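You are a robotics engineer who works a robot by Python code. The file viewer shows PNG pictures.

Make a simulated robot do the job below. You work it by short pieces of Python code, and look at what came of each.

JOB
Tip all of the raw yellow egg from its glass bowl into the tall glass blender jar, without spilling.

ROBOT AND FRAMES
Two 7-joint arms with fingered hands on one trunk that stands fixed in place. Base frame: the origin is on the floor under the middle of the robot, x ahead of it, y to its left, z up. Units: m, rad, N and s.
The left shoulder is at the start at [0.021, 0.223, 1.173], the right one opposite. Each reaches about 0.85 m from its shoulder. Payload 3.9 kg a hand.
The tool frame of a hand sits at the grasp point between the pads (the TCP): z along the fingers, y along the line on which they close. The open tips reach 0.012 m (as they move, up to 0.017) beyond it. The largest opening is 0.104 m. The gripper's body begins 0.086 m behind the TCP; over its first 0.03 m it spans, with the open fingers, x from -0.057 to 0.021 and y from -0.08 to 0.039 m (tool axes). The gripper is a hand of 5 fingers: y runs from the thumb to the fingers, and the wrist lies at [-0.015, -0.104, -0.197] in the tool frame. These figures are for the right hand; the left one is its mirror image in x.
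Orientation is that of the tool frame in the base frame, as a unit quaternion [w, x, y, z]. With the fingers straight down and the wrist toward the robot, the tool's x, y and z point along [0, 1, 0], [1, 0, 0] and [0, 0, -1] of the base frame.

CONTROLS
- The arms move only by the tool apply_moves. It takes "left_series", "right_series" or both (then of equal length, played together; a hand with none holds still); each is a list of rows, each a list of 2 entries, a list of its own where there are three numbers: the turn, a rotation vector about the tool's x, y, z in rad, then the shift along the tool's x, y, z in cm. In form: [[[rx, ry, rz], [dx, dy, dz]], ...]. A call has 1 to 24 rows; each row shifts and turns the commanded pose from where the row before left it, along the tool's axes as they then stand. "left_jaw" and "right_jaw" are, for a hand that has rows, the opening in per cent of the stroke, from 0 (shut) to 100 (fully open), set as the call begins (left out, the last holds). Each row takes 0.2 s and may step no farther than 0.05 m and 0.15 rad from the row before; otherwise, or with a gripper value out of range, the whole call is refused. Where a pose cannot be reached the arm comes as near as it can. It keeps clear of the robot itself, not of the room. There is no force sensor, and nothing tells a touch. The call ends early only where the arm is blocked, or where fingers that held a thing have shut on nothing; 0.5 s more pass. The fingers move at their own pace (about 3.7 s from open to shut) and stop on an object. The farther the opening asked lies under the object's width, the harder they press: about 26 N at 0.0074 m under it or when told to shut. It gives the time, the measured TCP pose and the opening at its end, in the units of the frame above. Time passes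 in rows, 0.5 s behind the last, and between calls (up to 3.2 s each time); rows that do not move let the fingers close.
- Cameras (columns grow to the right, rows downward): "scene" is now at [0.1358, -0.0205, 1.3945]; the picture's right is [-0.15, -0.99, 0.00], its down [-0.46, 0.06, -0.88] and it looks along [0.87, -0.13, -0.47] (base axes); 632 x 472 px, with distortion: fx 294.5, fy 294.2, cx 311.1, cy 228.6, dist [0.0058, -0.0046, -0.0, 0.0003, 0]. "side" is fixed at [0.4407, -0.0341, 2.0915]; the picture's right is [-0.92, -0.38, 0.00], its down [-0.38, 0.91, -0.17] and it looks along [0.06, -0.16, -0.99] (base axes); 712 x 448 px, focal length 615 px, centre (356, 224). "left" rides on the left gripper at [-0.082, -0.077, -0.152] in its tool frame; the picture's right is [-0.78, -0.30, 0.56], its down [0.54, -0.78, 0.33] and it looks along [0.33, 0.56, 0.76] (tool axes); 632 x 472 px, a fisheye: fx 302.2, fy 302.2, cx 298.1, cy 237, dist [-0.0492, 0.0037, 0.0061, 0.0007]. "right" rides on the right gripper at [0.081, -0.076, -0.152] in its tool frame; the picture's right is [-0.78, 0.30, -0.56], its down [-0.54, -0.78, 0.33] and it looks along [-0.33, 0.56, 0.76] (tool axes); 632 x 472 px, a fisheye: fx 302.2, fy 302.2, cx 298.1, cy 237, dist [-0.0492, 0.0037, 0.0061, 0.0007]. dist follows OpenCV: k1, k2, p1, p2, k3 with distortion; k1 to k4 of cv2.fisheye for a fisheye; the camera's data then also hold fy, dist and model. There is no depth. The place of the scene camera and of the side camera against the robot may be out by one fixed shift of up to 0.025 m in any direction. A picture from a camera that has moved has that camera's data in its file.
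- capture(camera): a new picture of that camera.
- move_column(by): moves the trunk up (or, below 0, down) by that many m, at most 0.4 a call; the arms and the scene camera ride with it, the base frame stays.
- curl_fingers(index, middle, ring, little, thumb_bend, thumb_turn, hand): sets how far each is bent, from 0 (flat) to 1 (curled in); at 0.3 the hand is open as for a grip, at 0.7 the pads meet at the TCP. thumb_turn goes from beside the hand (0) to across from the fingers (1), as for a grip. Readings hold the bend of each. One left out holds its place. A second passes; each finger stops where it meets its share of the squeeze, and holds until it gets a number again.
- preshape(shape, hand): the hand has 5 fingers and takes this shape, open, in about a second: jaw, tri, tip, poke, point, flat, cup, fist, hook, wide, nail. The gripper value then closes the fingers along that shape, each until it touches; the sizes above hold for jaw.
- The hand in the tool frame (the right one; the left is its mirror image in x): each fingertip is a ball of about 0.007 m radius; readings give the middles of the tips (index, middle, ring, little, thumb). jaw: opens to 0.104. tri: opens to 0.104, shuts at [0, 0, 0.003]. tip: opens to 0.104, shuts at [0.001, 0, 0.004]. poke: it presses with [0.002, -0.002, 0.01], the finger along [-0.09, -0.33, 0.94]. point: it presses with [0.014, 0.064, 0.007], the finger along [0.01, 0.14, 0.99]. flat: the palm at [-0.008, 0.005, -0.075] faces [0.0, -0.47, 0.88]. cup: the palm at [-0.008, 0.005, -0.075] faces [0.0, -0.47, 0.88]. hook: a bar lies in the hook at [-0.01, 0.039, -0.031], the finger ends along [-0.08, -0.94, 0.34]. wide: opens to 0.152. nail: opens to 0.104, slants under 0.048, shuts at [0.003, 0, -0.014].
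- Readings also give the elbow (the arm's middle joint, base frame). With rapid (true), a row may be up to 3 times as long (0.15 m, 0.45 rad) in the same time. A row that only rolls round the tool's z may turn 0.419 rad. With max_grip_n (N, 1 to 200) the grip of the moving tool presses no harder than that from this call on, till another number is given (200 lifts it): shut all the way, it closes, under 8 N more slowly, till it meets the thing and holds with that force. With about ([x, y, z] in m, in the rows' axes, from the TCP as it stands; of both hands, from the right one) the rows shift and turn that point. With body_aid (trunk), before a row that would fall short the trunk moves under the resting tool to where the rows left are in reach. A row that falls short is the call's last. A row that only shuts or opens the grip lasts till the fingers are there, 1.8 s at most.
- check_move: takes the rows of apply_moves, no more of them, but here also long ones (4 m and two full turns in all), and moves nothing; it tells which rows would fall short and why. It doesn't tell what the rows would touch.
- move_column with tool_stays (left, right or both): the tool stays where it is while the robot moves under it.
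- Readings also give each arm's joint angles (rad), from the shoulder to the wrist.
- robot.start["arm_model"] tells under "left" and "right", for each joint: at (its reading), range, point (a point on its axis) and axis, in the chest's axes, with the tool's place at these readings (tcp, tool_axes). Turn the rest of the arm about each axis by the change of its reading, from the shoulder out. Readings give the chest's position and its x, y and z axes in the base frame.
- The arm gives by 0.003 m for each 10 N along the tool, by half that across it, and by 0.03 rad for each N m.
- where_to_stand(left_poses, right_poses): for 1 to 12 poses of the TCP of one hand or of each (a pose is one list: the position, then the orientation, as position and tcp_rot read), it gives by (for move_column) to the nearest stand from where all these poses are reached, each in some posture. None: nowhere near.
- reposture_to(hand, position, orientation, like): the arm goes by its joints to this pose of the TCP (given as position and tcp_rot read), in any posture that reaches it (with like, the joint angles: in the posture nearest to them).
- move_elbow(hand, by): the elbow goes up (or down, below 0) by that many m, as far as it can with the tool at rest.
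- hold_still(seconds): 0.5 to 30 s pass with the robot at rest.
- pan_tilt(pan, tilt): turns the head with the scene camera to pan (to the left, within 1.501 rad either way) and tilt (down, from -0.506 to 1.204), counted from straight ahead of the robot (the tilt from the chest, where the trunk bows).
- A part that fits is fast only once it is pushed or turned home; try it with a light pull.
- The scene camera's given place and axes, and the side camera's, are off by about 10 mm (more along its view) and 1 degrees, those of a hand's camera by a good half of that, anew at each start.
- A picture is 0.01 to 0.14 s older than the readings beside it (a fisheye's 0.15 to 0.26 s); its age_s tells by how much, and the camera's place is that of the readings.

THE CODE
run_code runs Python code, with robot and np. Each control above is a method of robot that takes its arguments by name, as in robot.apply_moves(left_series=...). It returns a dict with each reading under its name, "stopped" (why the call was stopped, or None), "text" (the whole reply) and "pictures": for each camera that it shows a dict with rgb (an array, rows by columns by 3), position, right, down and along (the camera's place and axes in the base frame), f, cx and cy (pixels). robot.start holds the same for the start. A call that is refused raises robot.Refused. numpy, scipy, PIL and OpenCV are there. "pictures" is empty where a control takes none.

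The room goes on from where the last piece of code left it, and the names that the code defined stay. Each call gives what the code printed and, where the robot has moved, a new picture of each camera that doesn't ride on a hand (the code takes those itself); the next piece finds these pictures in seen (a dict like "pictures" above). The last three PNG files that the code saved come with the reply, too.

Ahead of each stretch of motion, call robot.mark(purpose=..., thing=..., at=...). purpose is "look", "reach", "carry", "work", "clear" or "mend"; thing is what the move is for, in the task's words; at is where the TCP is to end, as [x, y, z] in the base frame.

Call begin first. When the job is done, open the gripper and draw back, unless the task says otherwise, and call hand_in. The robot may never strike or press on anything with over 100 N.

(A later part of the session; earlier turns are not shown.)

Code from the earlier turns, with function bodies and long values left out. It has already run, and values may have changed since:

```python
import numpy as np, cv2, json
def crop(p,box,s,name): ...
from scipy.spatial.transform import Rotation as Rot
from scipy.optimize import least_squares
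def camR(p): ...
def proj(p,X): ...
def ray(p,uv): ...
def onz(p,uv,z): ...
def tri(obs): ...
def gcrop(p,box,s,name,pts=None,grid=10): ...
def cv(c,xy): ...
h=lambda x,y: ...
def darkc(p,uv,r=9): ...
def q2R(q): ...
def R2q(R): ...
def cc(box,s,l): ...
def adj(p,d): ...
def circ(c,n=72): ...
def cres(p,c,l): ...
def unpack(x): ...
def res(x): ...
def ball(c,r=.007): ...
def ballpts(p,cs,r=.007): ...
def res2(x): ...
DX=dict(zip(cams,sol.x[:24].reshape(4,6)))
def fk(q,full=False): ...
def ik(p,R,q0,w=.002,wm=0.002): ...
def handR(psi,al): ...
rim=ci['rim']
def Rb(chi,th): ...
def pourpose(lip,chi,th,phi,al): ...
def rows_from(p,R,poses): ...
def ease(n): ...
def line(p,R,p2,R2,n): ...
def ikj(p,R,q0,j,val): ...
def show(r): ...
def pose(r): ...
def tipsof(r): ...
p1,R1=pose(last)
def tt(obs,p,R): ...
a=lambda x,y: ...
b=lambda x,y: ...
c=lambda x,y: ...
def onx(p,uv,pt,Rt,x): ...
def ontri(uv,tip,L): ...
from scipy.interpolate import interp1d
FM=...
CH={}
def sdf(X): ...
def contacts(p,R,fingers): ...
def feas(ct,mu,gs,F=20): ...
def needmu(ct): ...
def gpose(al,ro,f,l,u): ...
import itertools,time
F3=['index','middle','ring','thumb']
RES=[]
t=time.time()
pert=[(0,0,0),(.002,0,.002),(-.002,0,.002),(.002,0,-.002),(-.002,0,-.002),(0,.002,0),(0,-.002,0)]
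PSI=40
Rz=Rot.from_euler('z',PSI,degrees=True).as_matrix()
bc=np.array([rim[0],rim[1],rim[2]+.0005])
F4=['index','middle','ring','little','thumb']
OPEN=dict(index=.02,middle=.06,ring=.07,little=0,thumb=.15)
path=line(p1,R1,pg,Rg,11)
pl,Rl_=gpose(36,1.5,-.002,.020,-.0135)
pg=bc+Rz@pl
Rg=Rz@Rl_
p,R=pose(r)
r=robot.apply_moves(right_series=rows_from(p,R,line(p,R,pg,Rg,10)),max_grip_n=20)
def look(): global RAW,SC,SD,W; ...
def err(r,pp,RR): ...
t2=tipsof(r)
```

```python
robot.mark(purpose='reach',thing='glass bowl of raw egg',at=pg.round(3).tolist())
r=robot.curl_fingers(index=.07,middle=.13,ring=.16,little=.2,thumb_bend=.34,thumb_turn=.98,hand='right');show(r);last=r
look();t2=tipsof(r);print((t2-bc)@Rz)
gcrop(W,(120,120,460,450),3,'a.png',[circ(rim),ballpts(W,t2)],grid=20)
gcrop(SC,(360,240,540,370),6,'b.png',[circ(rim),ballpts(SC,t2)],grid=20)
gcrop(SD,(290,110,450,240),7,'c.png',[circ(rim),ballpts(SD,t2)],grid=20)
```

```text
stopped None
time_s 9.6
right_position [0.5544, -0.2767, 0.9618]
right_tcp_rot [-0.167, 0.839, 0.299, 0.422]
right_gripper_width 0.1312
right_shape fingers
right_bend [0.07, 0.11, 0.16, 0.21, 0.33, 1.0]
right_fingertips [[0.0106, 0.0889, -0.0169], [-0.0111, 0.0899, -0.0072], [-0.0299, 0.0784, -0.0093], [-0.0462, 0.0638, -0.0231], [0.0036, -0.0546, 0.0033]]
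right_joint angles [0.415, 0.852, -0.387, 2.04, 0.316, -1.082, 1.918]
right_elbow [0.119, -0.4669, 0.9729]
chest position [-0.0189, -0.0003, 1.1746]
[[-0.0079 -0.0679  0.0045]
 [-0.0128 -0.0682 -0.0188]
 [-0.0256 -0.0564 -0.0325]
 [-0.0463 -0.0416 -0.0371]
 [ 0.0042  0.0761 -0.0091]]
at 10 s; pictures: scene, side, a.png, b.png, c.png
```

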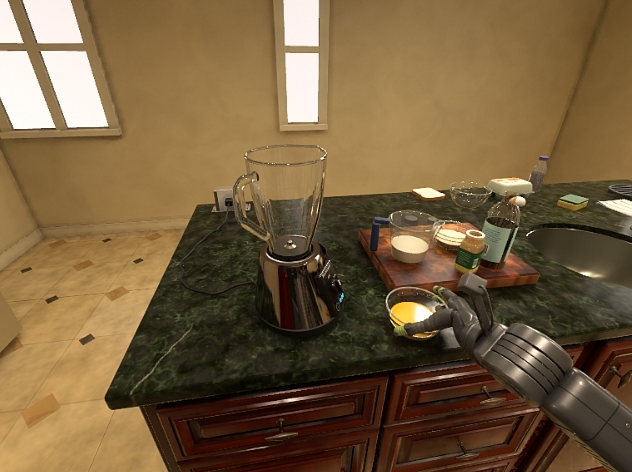

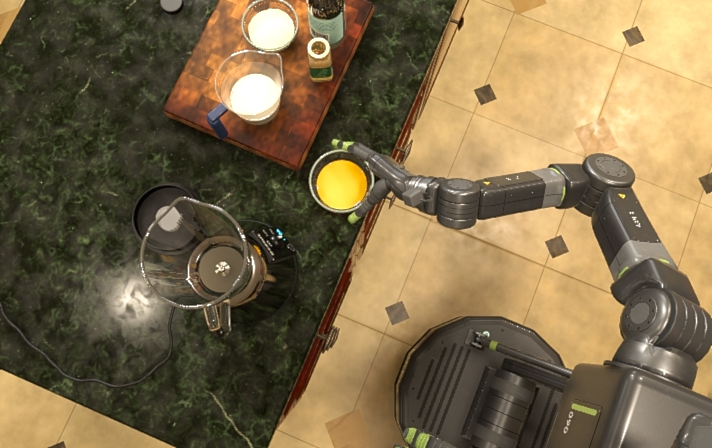

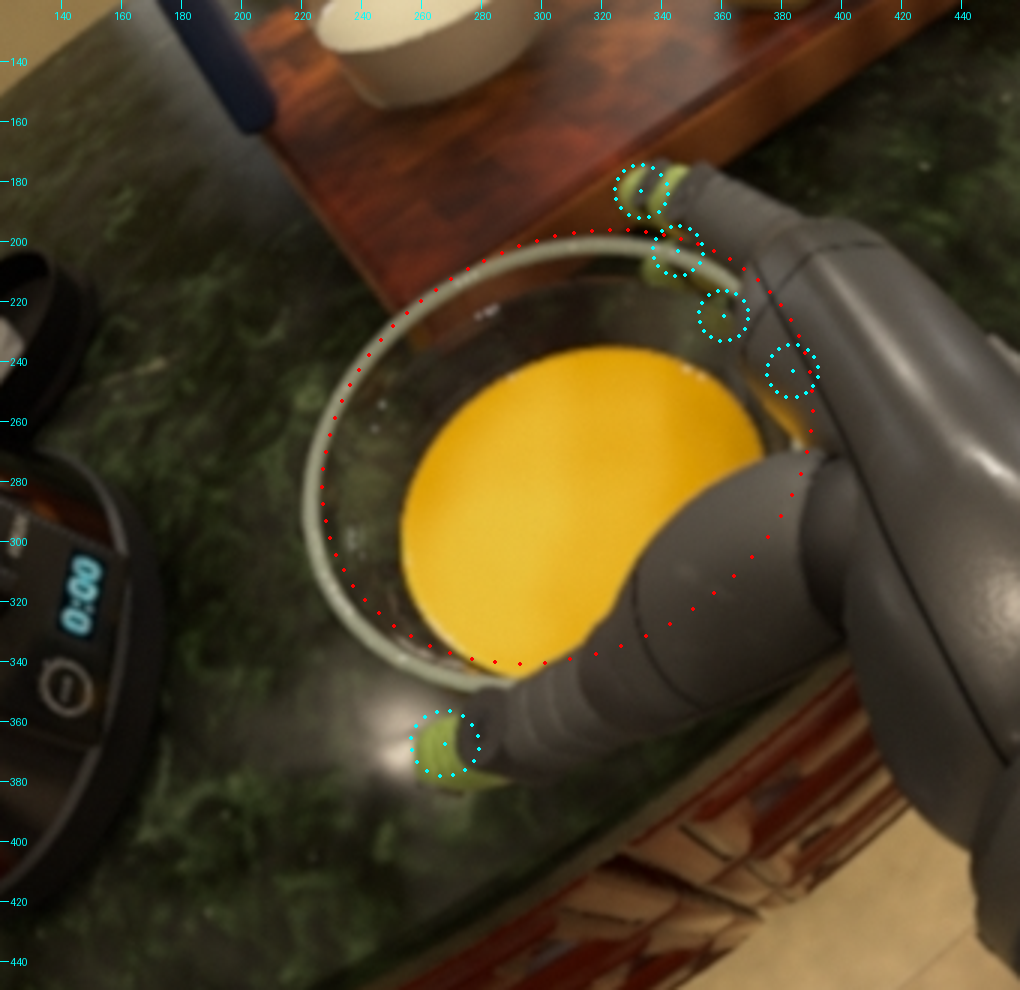

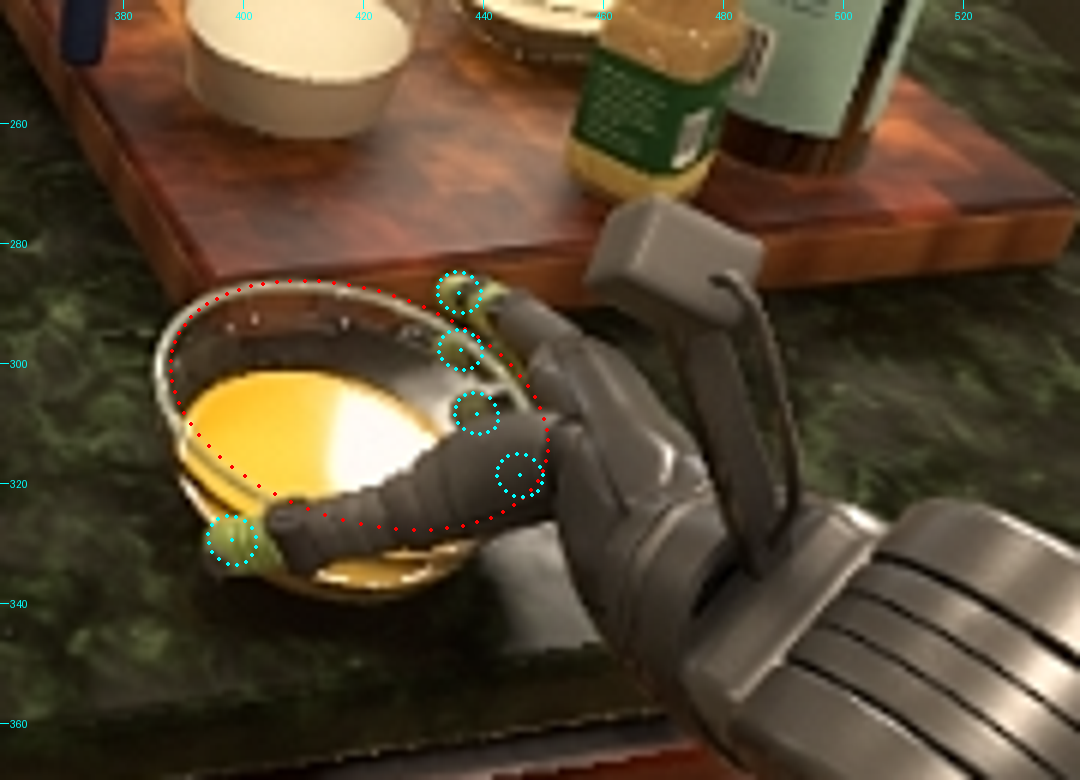

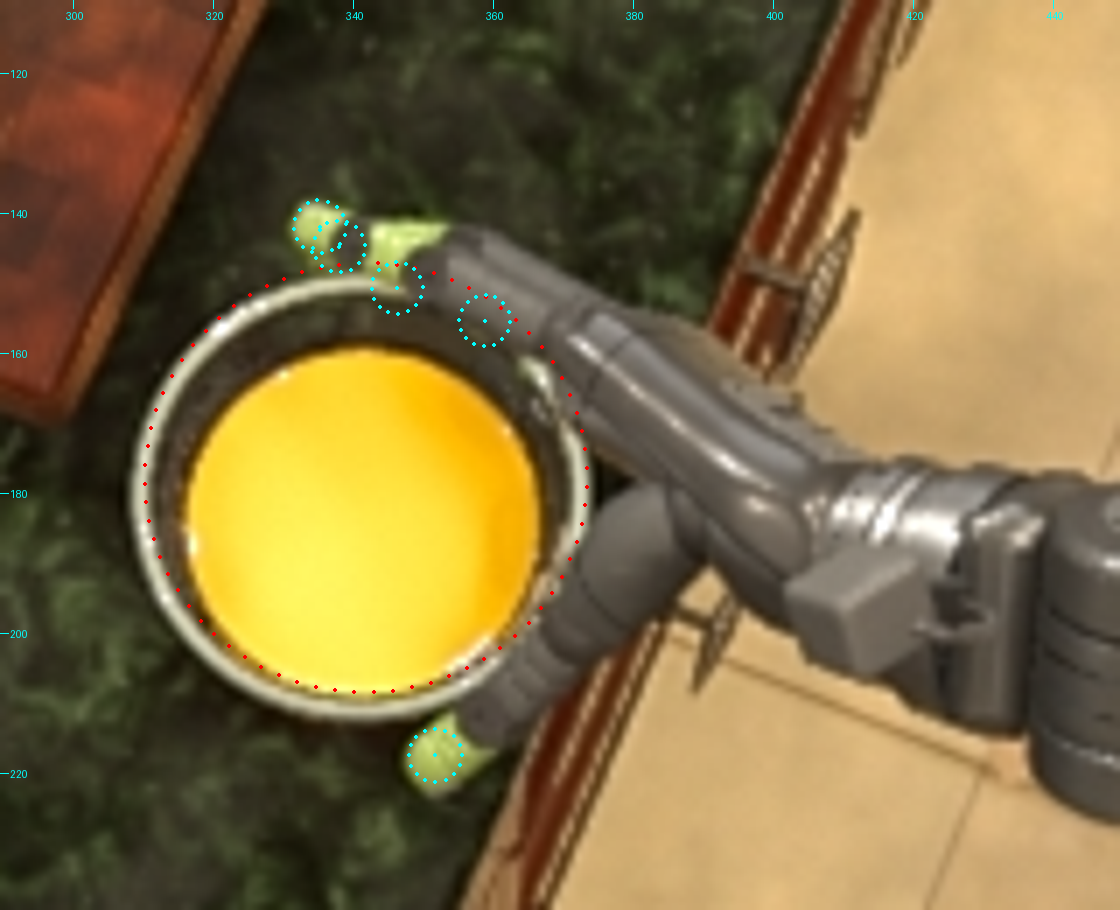

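```python
r=robot.check_move(right_series=[[[0,0,0],[0,0,0]]]);tn=np.array(r['right fingertips at the last pose, as now bent (base frame)'])
p2,R2=pose(last);print((tn-p2)@R2)
from scipy.ndimage import map_coordinates
def circ3(x,n=72,rad=.0587,dz=0):
    t=np.linspace(0,2*np.pi,n,endpoint=False)
    Rr=Rot.from_rotvec([x[3],x[4],0]).as_matrix()
    return x[:3]+np.c_[rad*np.cos(t),rad*np.sin(t),np.full(n,dz)]@Rr.T
def cres3(p,x,l):
    Q=proj(p,circ3(x,180));out=[]
    for uv in l:
        i=np.argmin(((Q-uv)**2).sum(1));t=Q[(i+1)%180]-Q[i-1];t/=np.linalg.norm(t);e=uv-Q[i];out.append(e[0]*t[1]-e[1]*t[0])
    return np.array(out)
def fitrim(obs,x0):
    s=least_squares(lambda x:np.concatenate([cres3(p,x,l) for p,l in obs]),x0,loss='soft_l1',f_scale=.5,x_scale=[.01,.01,.01,.1,.1]);return s.x,np.sqrt((s.fun**2).mean())
obs=[(W,cc((120,120),3,[(610,244),(520,259),(430,305),(350,385),(312,495),(325,575),(385,645),(470,684),(700,262)])),
(SC,cc((360,240),6,[(160,380),(185,318),(250,289),(330,290),(400,312),(180,435),(225,480),(520,402)])),
(SD,cc((290,110),7,[(360,284),(228,326),(160,405),(140,500),(180,620),(260,690),(360,712),(460,688),(583,500),(540,378)]))]
xb,e=fitrim(obs,np.r_[rim[:3],0,0]);print(xb,e,(xb[:3]-rim[:3])@Rz)
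print((tn-xb[:3])@Rz)
look()
gcrop(W,(300,150,420,270),8,'a.png',[circ3(xb),ballpts(W,tn)],grid=20)
gcrop(SC,(410,270,470,330),14,'b.png',[circ3(xb),ballpts(SC,tn)],grid=10)
L=adj(robot.capture(camera='left')['pictures']['left'],DX['left'])
gcrop(L,(450,135,560,235),9,'c.png',[circ3(xb),ballpts(L,tn)],grid=10)
```

```text
[[ 0.0086  0.0896 -0.0165]
 [-0.0124  0.0907 -0.0064]
 [-0.0321  0.0795 -0.0092]
 [-0.0478  0.0636 -0.0232]
 [ 0.0009 -0.0543  0.0035]]
[ 0.5678 -0.2879  0.9716 -0.0114  0.0116] 0.430249644775269 [ 0.0026  0.0043 -0.0013]
[[-0.0113 -0.0729  0.0044]
 [-0.0156 -0.0733 -0.0186]
 [-0.0293 -0.0617 -0.0326]
 [-0.0499 -0.0458 -0.0366]
 [ 0.0002  0.0715 -0.0096]]
at 10 s; pictures: scene, side, a.png, b.png, c.png
```

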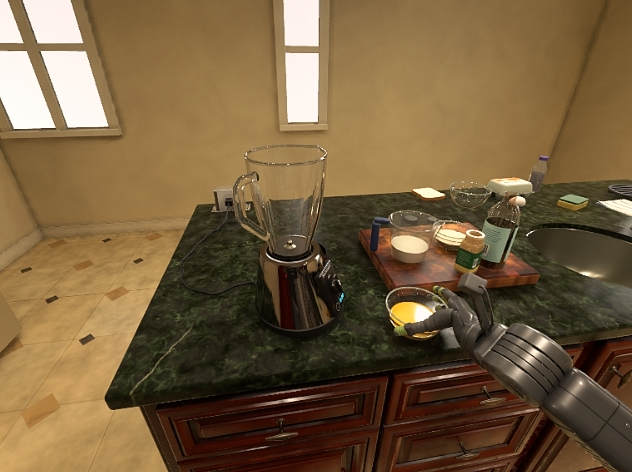

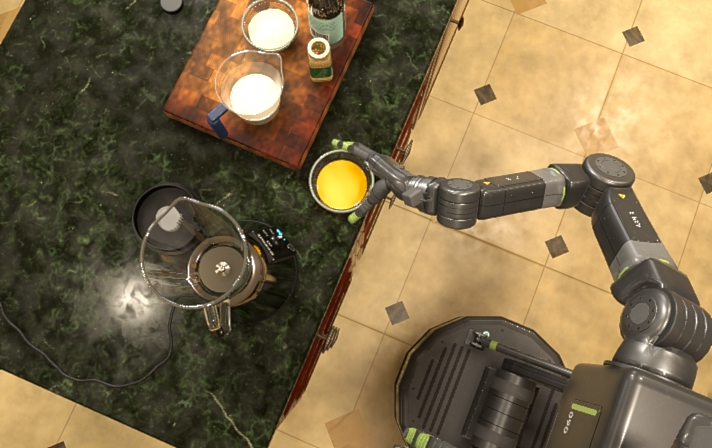

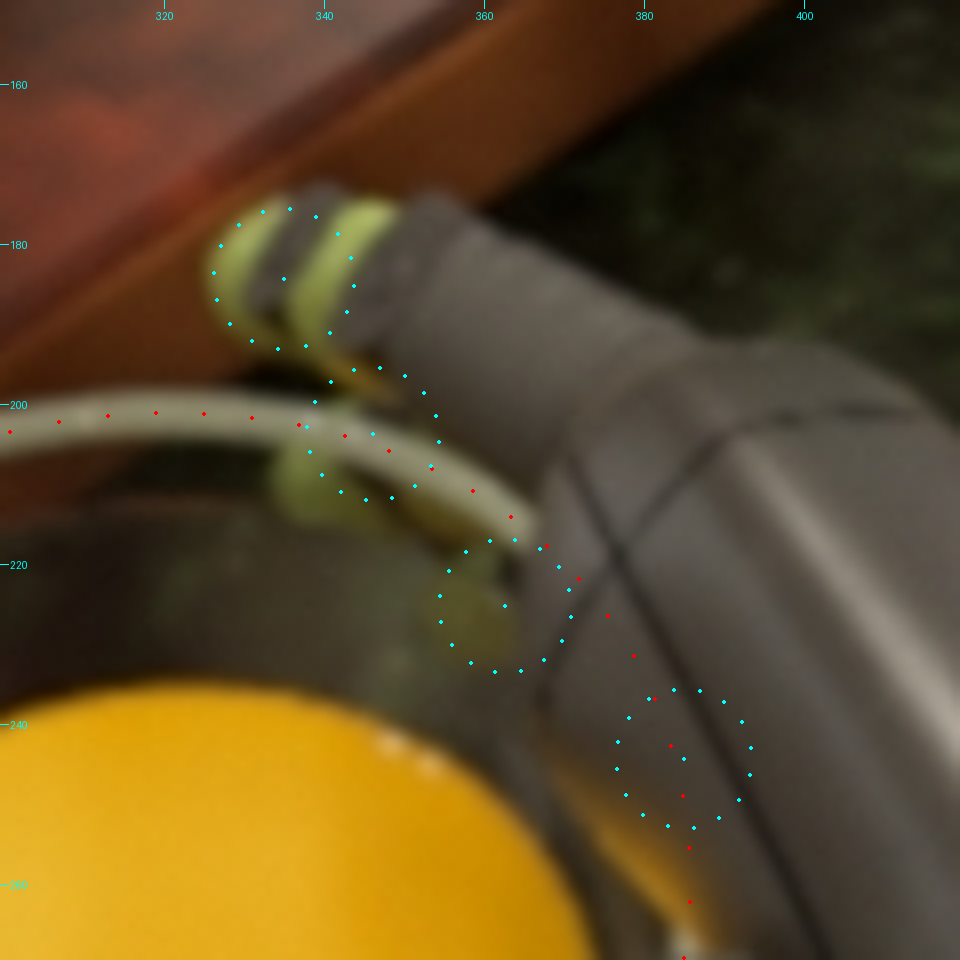

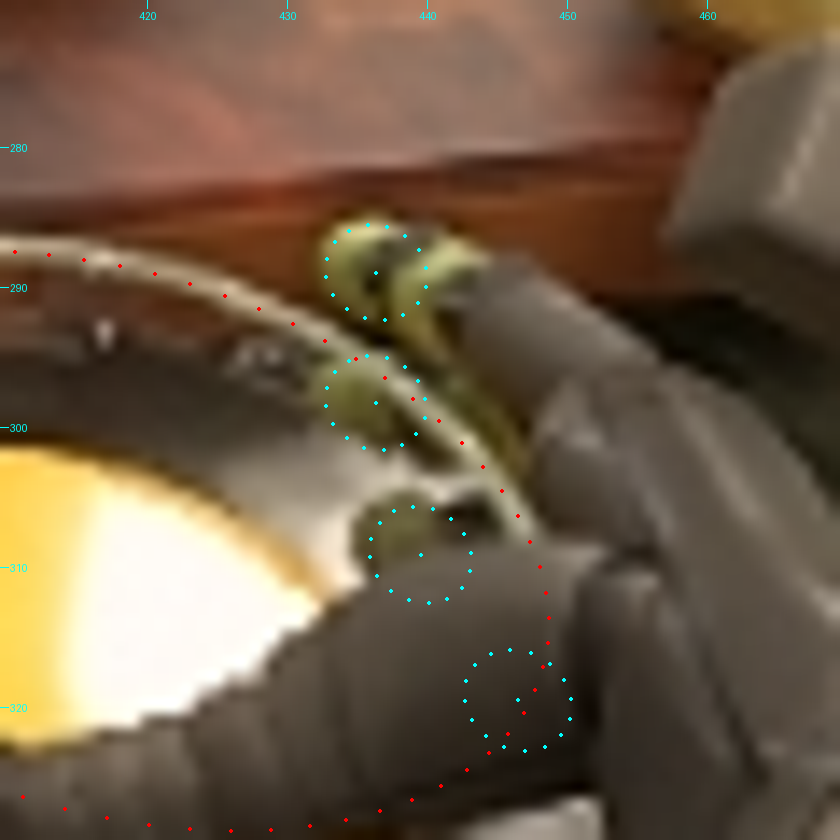

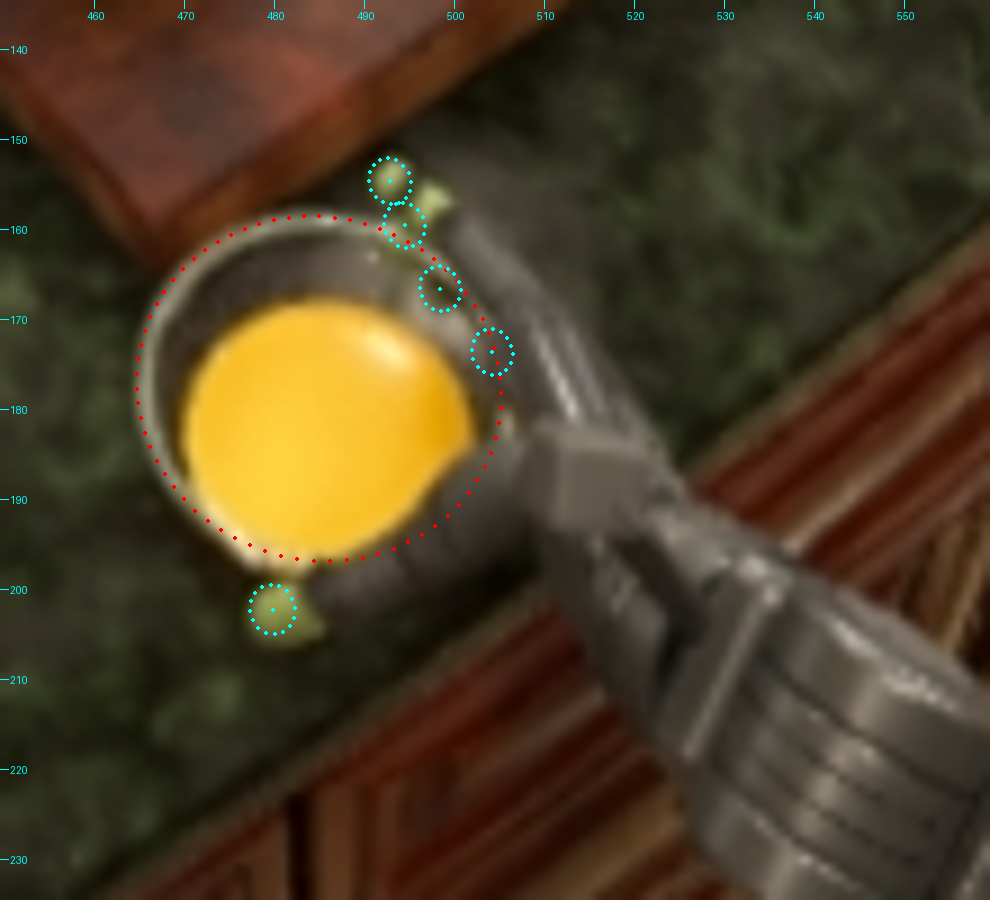

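```python
FM['index'][0][0]=.07;FM['index'][1][0]=[(.011,.028,-.077),(.0108,.064,-.047),(.0107,.080,-.029),(.0106,.089,-.017)]
FM['middle'][0][0]=.11;FM['middle'][1][0]=[(-.009,.032,-.075),(-.0105,.072,-.048),(-.011,.0856,-.0245),(-.011,.09,-.007)]
FM['ring'][0][0]=.11;FM['ring'][1][0]=[(-.028,.028,-.077),(-.03,.067,-.051),(-.031,.081,-.029),(-.0316,.0855,-.012)]
FM['little'][0][0]=.11;FM['little'][1][0]=[(-.046,.022,-.08),(-.047,.053,-.058),(-.048,.064,-.042),(-.0483,.069,-.0286)]
BS=np.linspace(0.0,.6,241)
for k,(bb,pp) in FM.items():
    Q=interp1d(bb,np.array(pp),axis=0,fill_value='extrapolate')(BS)
    if k=='thumb':Q=Q+[.002,0,0]
    CH[k]=np.concatenate([Q[:,i,None]+(Q[:,i+1,None]-Q[:,i,None])*np.linspace(0,1,14)[None,:,None] for i in range(3)],1)
bc2=np.array([xb[0],xb[1],.9728])
print(Rz.T@(p2-bc2))
RES=[]
for ro,f,l,u in itertools.product((1.5,4,7),(-.003,.001,.005),(.014,.0175),(-.011,-.014,-.017)):
    ms=[];js=[]
    for d in pert:
        p,R=gpose(36,ro,f+d[0],l+d[1],u+d[2]);ct=contacts(p,R,F3)
        ms.append(needmu(ct) if ct else 2)
    p,R=gpose(36,ro,f,l,u);ct=contacts(p,R,F3)
    if not ct: print('none',ro,f,l,u);continue
    c2=contacts(p,R,F3[1:])
    print(ro,f,l,u,round(float(np.mean(ms)),2),round(max(ms),2),'noidx',round(needmu(c2),2),[round(float(v[0]),2) for v in ct.values()],[int(v[3]) for v in ct.values()],[round(float(v[2][2]),1) for v in ct.values()])
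```

```text
[-0.0031  0.0172 -0.011 ]
1.5 -0.003 0.014 -0.011 0.42 0.46 noidx 0.52 [0.12, 0.18, 0.23, 0.32] [35, 33, 41, 29] [-0.6, 0.4, 0.4, -0.2]
1.5 -0.003 0.014 -0.014 0.45 0.5 noidx 0.58 [0.11, 0.2, 0.24, 0.31] [32, 25, 41, 24] [-0.6, 0.1, 0.5, -0.2]
1.5 -0.003 0.014 -0.017 0.5 0.58 noidx 0.62 [0.1, 0.2, 0.26, 0.3] [26, 23, 41, 21] [-0.7, 0.1, 0.5, -0.1]
1.5 -0.003 0.0175 -0.011 0.45 0.5 noidx 0.52 [0.1, 0.16, 0.21, 0.35] [37, 33, 41, 30] [-0.6, 0.3, 0.4, -0.0]
1.5 -0.003 0.0175 -0.014 0.49 0.52 noidx 0.58 [0.09, 0.17, 0.22, 0.35] [33, 25, 41, 24] [-0.6, -0.0, 0.5, -0.1]
1.5 -0.003 0.0175 -0.017 0.53 0.62 noidx 0.62 [0.08, 0.17, 0.24, 0.35] [30, 23, 41, 21] [-0.6, 0.0, 0.5, -0.1]
1.5 0.001 0.014 -0.011 0.4 0.44 noidx 0.48 [0.12, 0.18, 0.22, 0.3] [35, 33, 41, 26] [-0.6, 0.3, 0.4, -0.3]
1.5 0.001 0.014 -0.014 0.46 0.54 noidx 0.52 [0.11, 0.18, 0.23, 0.29] [31, 23, 40, 23] [-0.6, -0.0, 0.5, -0.3]
1.5 0.001 0.014 -0.017 0.53 0.58 noidx 0.6 [0.09, 0.17, 0.24, 0.27] [26, 10, 41, 20] [-0.7, -0.4, 0.5, -0.2]
1.5 0.001 0.0175 -0.011 0.51 0.84 noidx 0.48 [0.1, 0.14, 0.2, 0.35] [36, 20, 41, 29] [-0.7, -0.0, 0.4, -0.1]
1.5 0.001 0.0175 -0.014 0.57 0.94 noidx 0.54 [0.09, 0.14, 0.21, 0.34] [33, 20, 40, 23] [-0.6, -0.0, 0.4, -0.2]
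1.5 0.001 0.0175 -0.017 0.66 1.28 noidx 0.66 [0.07, 0.12, 0.22, 0.33] [29, 10, 37, 20] [-0.7, -0.5, 0.5, -0.2]
1.5 0.005 0.014 -0.011 0.64 0.88 noidx 0.64 [0.12, 0.16, 0.21, 0.29] [35, 19, 18, 25] [-0.6, 0.0, 0.3, -0.4]
1.5 0.005 0.014 -0.014 0.75 1.28 noidx 0.5 [0.1, 0.15, 0.22, 0.27] [31, 11, 40, 22] [-0.7, -0.6, 0.5, -0.4]
1.5 0.005 0.014 -0.017 0.95 1.28 noidx 1.28 [0.09, 0.12, 0.23, 0.24] [26, 10, 10, 19] [-0.7, -0.5, 0.0, -0.3]
1.5 0.005 0.0175 -0.011 0.81 0.94 noidx 0.66 [0.1, 0.12, 0.18, 0.34] [36, 19, 19, 26] [-0.7, -0.1, 0.4, -0.3]
1.5 0.005 0.0175 -0.014 0.95 1.28 noidx 0.7 [0.09, 0.12, 0.18, 0.33] [33, 17, 10, 22] [-0.7, -0.0, 0.0, -0.3]
1.5 0.005 0.0175 -0.017 1.17 1.28 noidx 1.28 [0.07, 0.08, 0.18, 0.32] [29, 10, 10, 19] [-0.7, -0.6, -0.0, -0.3]
4 -0.003 0.014 -0.011 0.38 0.44 noidx 0.38 [0.12, 0.2, 0.24, 0.31] [31, 41, 41, 31] [-0.6, 0.3, 0.5, -0.2]
4 -0.003 0.014 -0.014 0.43 0.48 noidx 0.56 [0.1, 0.2, 0.25, 0.3] [26, 23, 41, 26] [-0.6, 0.2, 0.5, -0.3]
4 -0.003 0.014 -0.017 0.49 0.56 noidx 0.44 [0.09, 0.21, 0.26, 0.29] [24, 41, 41, 23] [-0.6, 0.4, 0.5, -0.2]
4 -0.003 0.0175 -0.011 0.43 0.46 noidx 0.5 [0.1, 0.17, 0.21, 0.35] [33, 25, 41, 32] [-0.5, -0.0, 0.5, -0.1]
4 -0.003 0.0175 -0.014 0.47 0.52 noidx 0.56 [0.08, 0.17, 0.23, 0.35] [29, 23, 41, 26] [-0.5, 0.1, 0.5, -0.2]
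4 -0.003 0.0175 -0.017 0.53 0.6 noidx 0.62 [0.07, 0.17, 0.24, 0.34] [24, 21, 41, 23] [-0.7, 0.2, 0.5, -0.1]
4 0.001 0.014 -0.011 0.4 0.52 noidx 0.46 [0.11, 0.18, 0.23, 0.31] [31, 24, 41, 30] [-0.6, -0.0, 0.5, -0.3]
4 0.001 0.014 -0.014 0.44 0.52 noidx 0.5 [0.1, 0.18, 0.24, 0.29] [26, 23, 41, 25] [-0.6, 0.1, 0.5, -0.4]
4 0.001 0.014 -0.017 0.52 0.56 noidx 0.56 [0.08, 0.16, 0.25, 0.27] [24, 9, 41, 22] [-0.6, -0.3, 0.5, -0.3]
4 0.001 0.0175 -0.011 0.41 0.48 noidx 0.46 [0.09, 0.15, 0.2, 0.34] [32, 22, 41, 31] [-0.6, 0.0, 0.5, -0.2]
4 0.001 0.0175 -0.014 0.51 0.56 noidx 0.6 [0.07, 0.14, 0.21, 0.34] [29, 10, 38, 25] [-0.6, -0.5, 0.5, -0.3]
4 0.001 0.0175 -0.017 0.55 0.6 noidx 0.56 [0.06, 0.11, 0.23, 0.33] [24, 9, 41, 22] [-0.7, -0.4, 0.5, -0.2]
4 0.005 0.014 -0.011 0.59 1.18 noidx 0.42 [0.11, 0.17, 0.21, 0.3] [31, 20, 40, 29] [-0.6, 0.0, 0.4, -0.4]
4 0.005 0.014 -0.014 0.91 1.28 noidx 1.28 [0.09, 0.13, 0.23, 0.27] [26, 10, 10, 24] [-0.7, -0.5, -0.0, -0.5]
4 0.005 0.014 -0.017 0.96 1.28 noidx 1.28 [0.07, 0.1, 0.23, 0.24] [23, 8, 9, 21] [-0.7, -0.6, 0.1, -0.4]
4 0.005 0.0175 -0.011 0.66 1.12 noidx 0.58 [0.09, 0.12, 0.18, 0.34] [32, 17, 10, 30] [-0.7, -0.0, -0.0, -0.3]
4 0.005 0.0175 -0.014 1.05 1.28 noidx 1.28 [0.07, 0.09, 0.18, 0.33] [27, 10, 10, 24] [-0.7, -0.6, -0.0, -0.4]
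4 0.005 0.0175 -0.017 1.17 2 noidx 1.28 [0.05, 0.05, 0.18, 0.31] [24, 9, 9, 21] [-0.7, -0.6, 0.0, -0.3]
7 -0.003 0.014 -0.011 0.38 0.4 noidx 0.38 [0.1, 0.2, 0.24, 0.32] [26, 41, 41, 33] [-0.5, 0.4, 0.5, -0.3]
7 -0.003 0.014 -0.014 0.42 0.52 noidx 0.38 [0.09, 0.21, 0.26, 0.3] [23, 41, 41, 30] [-0.5, 0.4, 0.5, -0.3]
7 -0.003 0.014 -0.017 0.47 0.56 noidx 0.42 [0.08, 0.21, 0.27, 0.29] [21, 41, 41, 25] [-0.5, 0.4, 0.5, -0.3]
7 -0.003 0.0175 -0.011 0.41 0.46 noidx 0.5 [0.08, 0.17, 0.22, 0.35] [26, 23, 41, 33] [-0.6, 0.2, 0.5, -0.3]
7 -0.003 0.0175 -0.014 0.43 0.52 noidx 0.56 [0.07, 0.18, 0.23, 0.34] [24, 21, 41, 31] [-0.5, 0.3, 0.5, -0.1]
7 -0.003 0.0175 -0.017 0.51 0.56 noidx 0.6 [0.06, 0.18, 0.24, 0.34] [21, 8, 41, 25] [-0.6, -0.1, 0.5, -0.3]
7 0.001 0.014 -0.011 0.44 0.52 noidx 0.42 [0.1, 0.18, 0.23, 0.31] [25, 22, 41, 32] [-0.6, 0.1, 0.5, -0.4]
7 0.001 0.014 -0.014 0.51 0.6 noidx 0.48 [0.08, 0.17, 0.24, 0.29] [23, 9, 41, 29] [-0.6, -0.3, 0.5, -0.4]
7 0.001 0.014 -0.017 0.55 0.6 noidx 0.52 [0.07, 0.15, 0.26, 0.27] [21, 8, 41, 24] [-0.5, -0.2, 0.5, -0.4]
7 0.001 0.0175 -0.011 0.45 0.5 noidx 0.5 [0.07, 0.14, 0.21, 0.34] [26, 10, 40, 33] [-0.6, -0.5, 0.5, -0.3]
7 0.001 0.0175 -0.014 0.48 0.52 noidx 0.5 [0.06, 0.12, 0.22, 0.34] [24, 9, 41, 30] [-0.6, -0.4, 0.5, -0.2]
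7 0.001 0.0175 -0.017 0.53 0.56 noidx 0.52 [0.04, 0.1, 0.24, 0.32] [21, 8, 41, 24] [-0.6, -0.3, 0.5, -0.3]
7 0.005 0.014 -0.011 0.73 1.06 noidx 0.46 [0.09, 0.14, 0.22, 0.31] [25, 10, 38, 32] [-0.7, -0.5, 0.5, -0.4]
7 0.005 0.014 -0.014 0.93 1.26 noidx 1.22 [0.07, 0.11, 0.23, 0.28] [23, 9, 9, 27] [-0.6, -0.4, 0.1, -0.5]
7 0.005 0.014 -0.017 1.07 2 noidx 1.28 [0.06, 0.07, 0.24, 0.25] [20, 7, 8, 24] [-0.7, -0.5, 0.2, -0.5]
7 0.005 0.0175 -0.011 0.99 1.28 noidx 1.28 [0.07, 0.1, 0.19, 0.34] [26, 10, 10, 32] [-0.7, -0.6, -0.0, -0.4]
7 0.005 0.0175 -0.014 0.98 1.26 noidx 1.28 [0.05, 0.06, 0.19, 0.33] [24, 9, 9, 29] [-0.6, -0.5, 0.0, -0.3]
7 0.005 0.0175 -0.017 1.26 2 noidx 1.28 [0.03, 0.02, 0.2, 0.31] [21, 7, 8, 23] [-0.7, -0.6, 0.2, -0.4]
at 10 s; pictures: none, as the robot has not moved
```

```python
robot.mark(purpose='reach',thing='glass bowl of raw egg',at=p2.round(3).tolist())
r=robot.curl_fingers(index=.22,middle=.4,ring=.45,thumb_bend=.6,hand='right');show(r);last=r
def views(xb,r=None):
    look();t=tipsof(last)
    u,v=proj(SC,xb[:3])[0].astype(int);u2,v2=proj(SD,xb[:3])[0].astype(int)
    gcrop(W,(120,120,460,450),3,'a.png',[circ3(xb),ballpts(W,t)],grid=20)
    gcrop(SC,(u-80,v-65,u+100,v+65),6,'b.png',[circ3(xb),ballpts(SC,t)],grid=20)
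    gcrop(SD,(u2-70,v2-65,u2+90,v2+65),6,'c.png',[circ3(xb),ballpts(SD,t)],grid=20)
views(xb);print((tipsof(r)-bc2)@Rz)
```

```text
stopped None
time_s 10.7
right_position [0.5541, -0.278, 0.9623]
right_tcp_rot [-0.165, 0.839, 0.299, 0.424]
right_gripper_width 0.1165
right_shape fingers
right_bend [0.16, 0.24, 0.3, 0.21, 0.05, 0.93]
right_fingertips [[0.0083, 0.0776, -0.0067], [-0.0113, 0.0706, 0.0031], [-0.0293, 0.0595, -0.0004], [-0.0462, 0.0638, -0.0231], [0.0093, -0.0537, 0.0032]]
right_joint angles [0.414, 0.852, -0.387, 2.04, 0.311, -1.082, 1.918]
right_elbow [0.122, -0.4651, 0.9739]
chest position [-0.019, -0.0006, 1.1746]
[[-0.0048 -0.0615 -0.0017]
 [-0.0084 -0.054  -0.0231]
 [-0.0218 -0.0425 -0.0354]
 [-0.0501 -0.0468 -0.0359]
 [ 0.004   0.0699 -0.0036]]
at 11 s; pictures: scene, side, a.png, b.png, c.png
```

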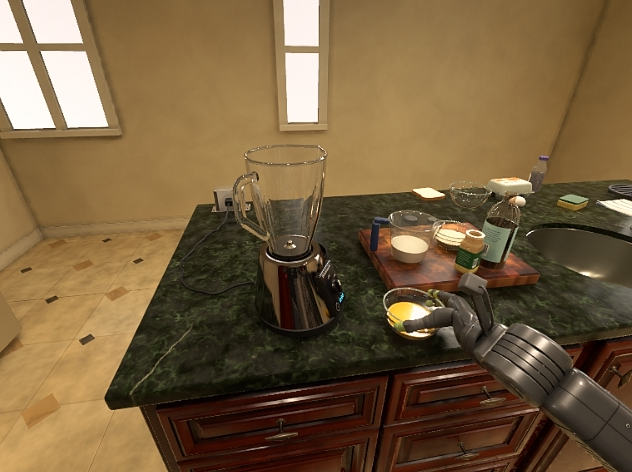

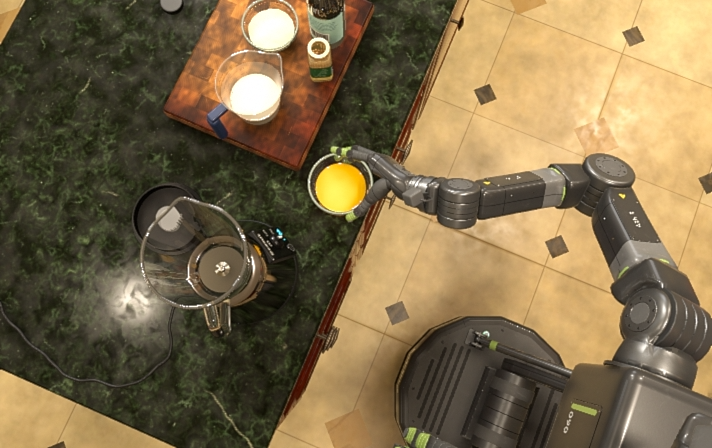

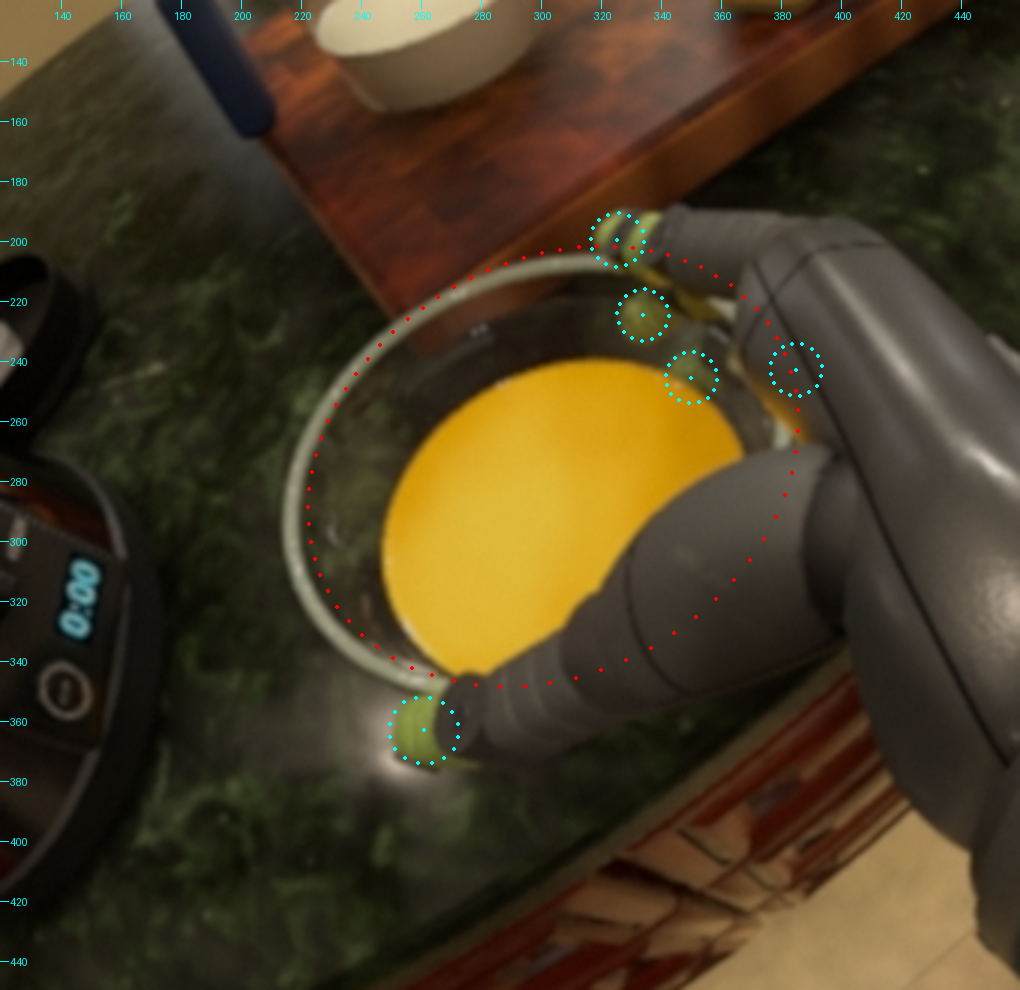

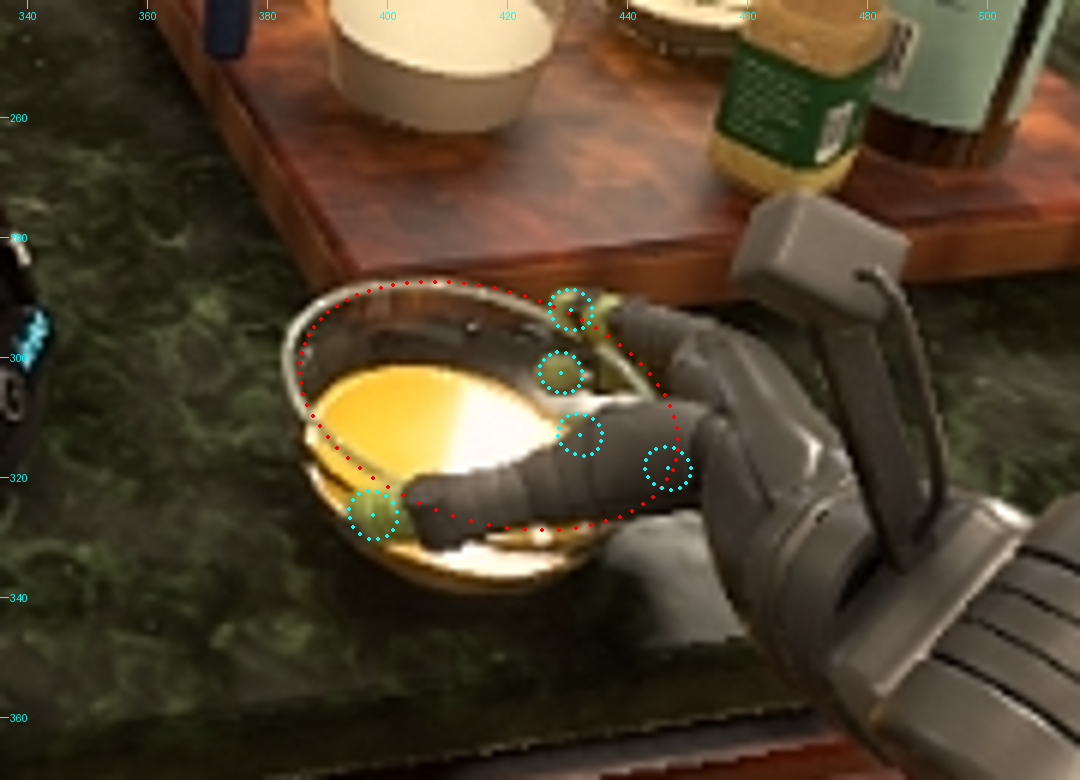

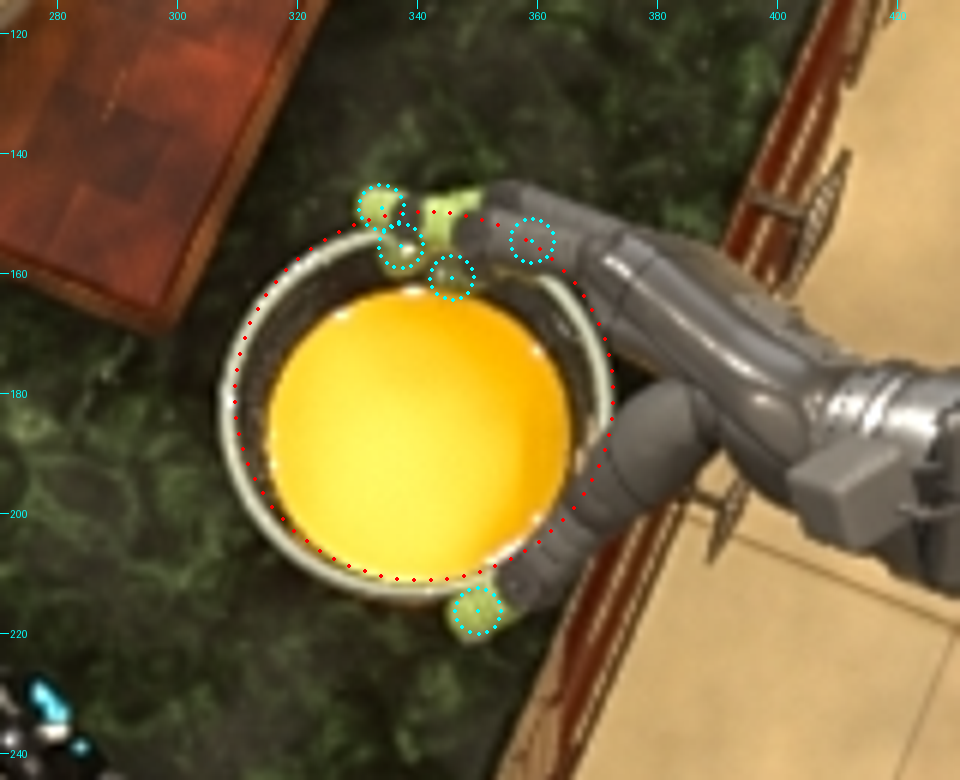

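```python
obs=[(W,cc((120,120),3,[(580,262),(500,276),(410,322),(330,402),(291,515),(305,595),(365,660),(430,688),(720,310),(783,440)])),
(SC,cc((336,241),6,[(289,360),(312,312),(370,286),(450,284),(520,304),(305,415),(345,458),(640,383)])),
(SD,cc((271,115),6,[(350,243),(293,272),(243,340),(227,410),(255,510),(320,572),(410,596),(603,410),(560,290)]))]
print(proj(SC,xb[:3]),proj(SD,xb[:3]))
xg,e=fitrim(obs,xb);print(xg,e,(xg[:3]-xb[:3])@Rz)
Wg=W;pG,RG=pose(last)
robot.mark(purpose='carry',thing='glass bowl of raw egg',at=[.68,-.11,1.32])
r=robot.apply_moves(right_series=rows_from(pG,RG,line(pG,RG,pG+[0,0,.014],RG,4)));show(r);last=r
p,R=pose(r);xl=xg.copy();xl[:3]=p+R@RG.T@(xg[:3]-pG)
views(xl)
```

```text
[[416.1156 306.2637]] [[341.1714 180.198 ]]
[ 0.5683 -0.2833  0.9713  0.0286  0.0308] 0.5135673454416924 [ 0.0033  0.0031 -0.0003]
stopped None
time_s 12.1
right_position [0.5544, -0.2794, 0.9734]
right_tcp_rot [-0.167, 0.839, 0.298, 0.423]
right_gripper_width 0.1153
right_shape fingers
right_bend [0.19, 0.25, 0.32, 0.21, 0.33, 0.94]
right_fingertips [[0.0071, 0.0748, -0.0055], [-0.0137, 0.0661, 0.0043], [-0.0304, 0.0569, 0.0007], [-0.0462, 0.0638, -0.0231], [0.007, -0.0547, 0.0029]]
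right_joint angles [0.442, 0.86, -0.379, 2.051, 0.349, -1.112, 1.906]
right_elbow [0.1254, -0.4678, 0.9807]
chest position [-0.0185, -0.0006, 1.1746]
at 12 s; pictures: scene, side, a.png, b.png, c.png
```

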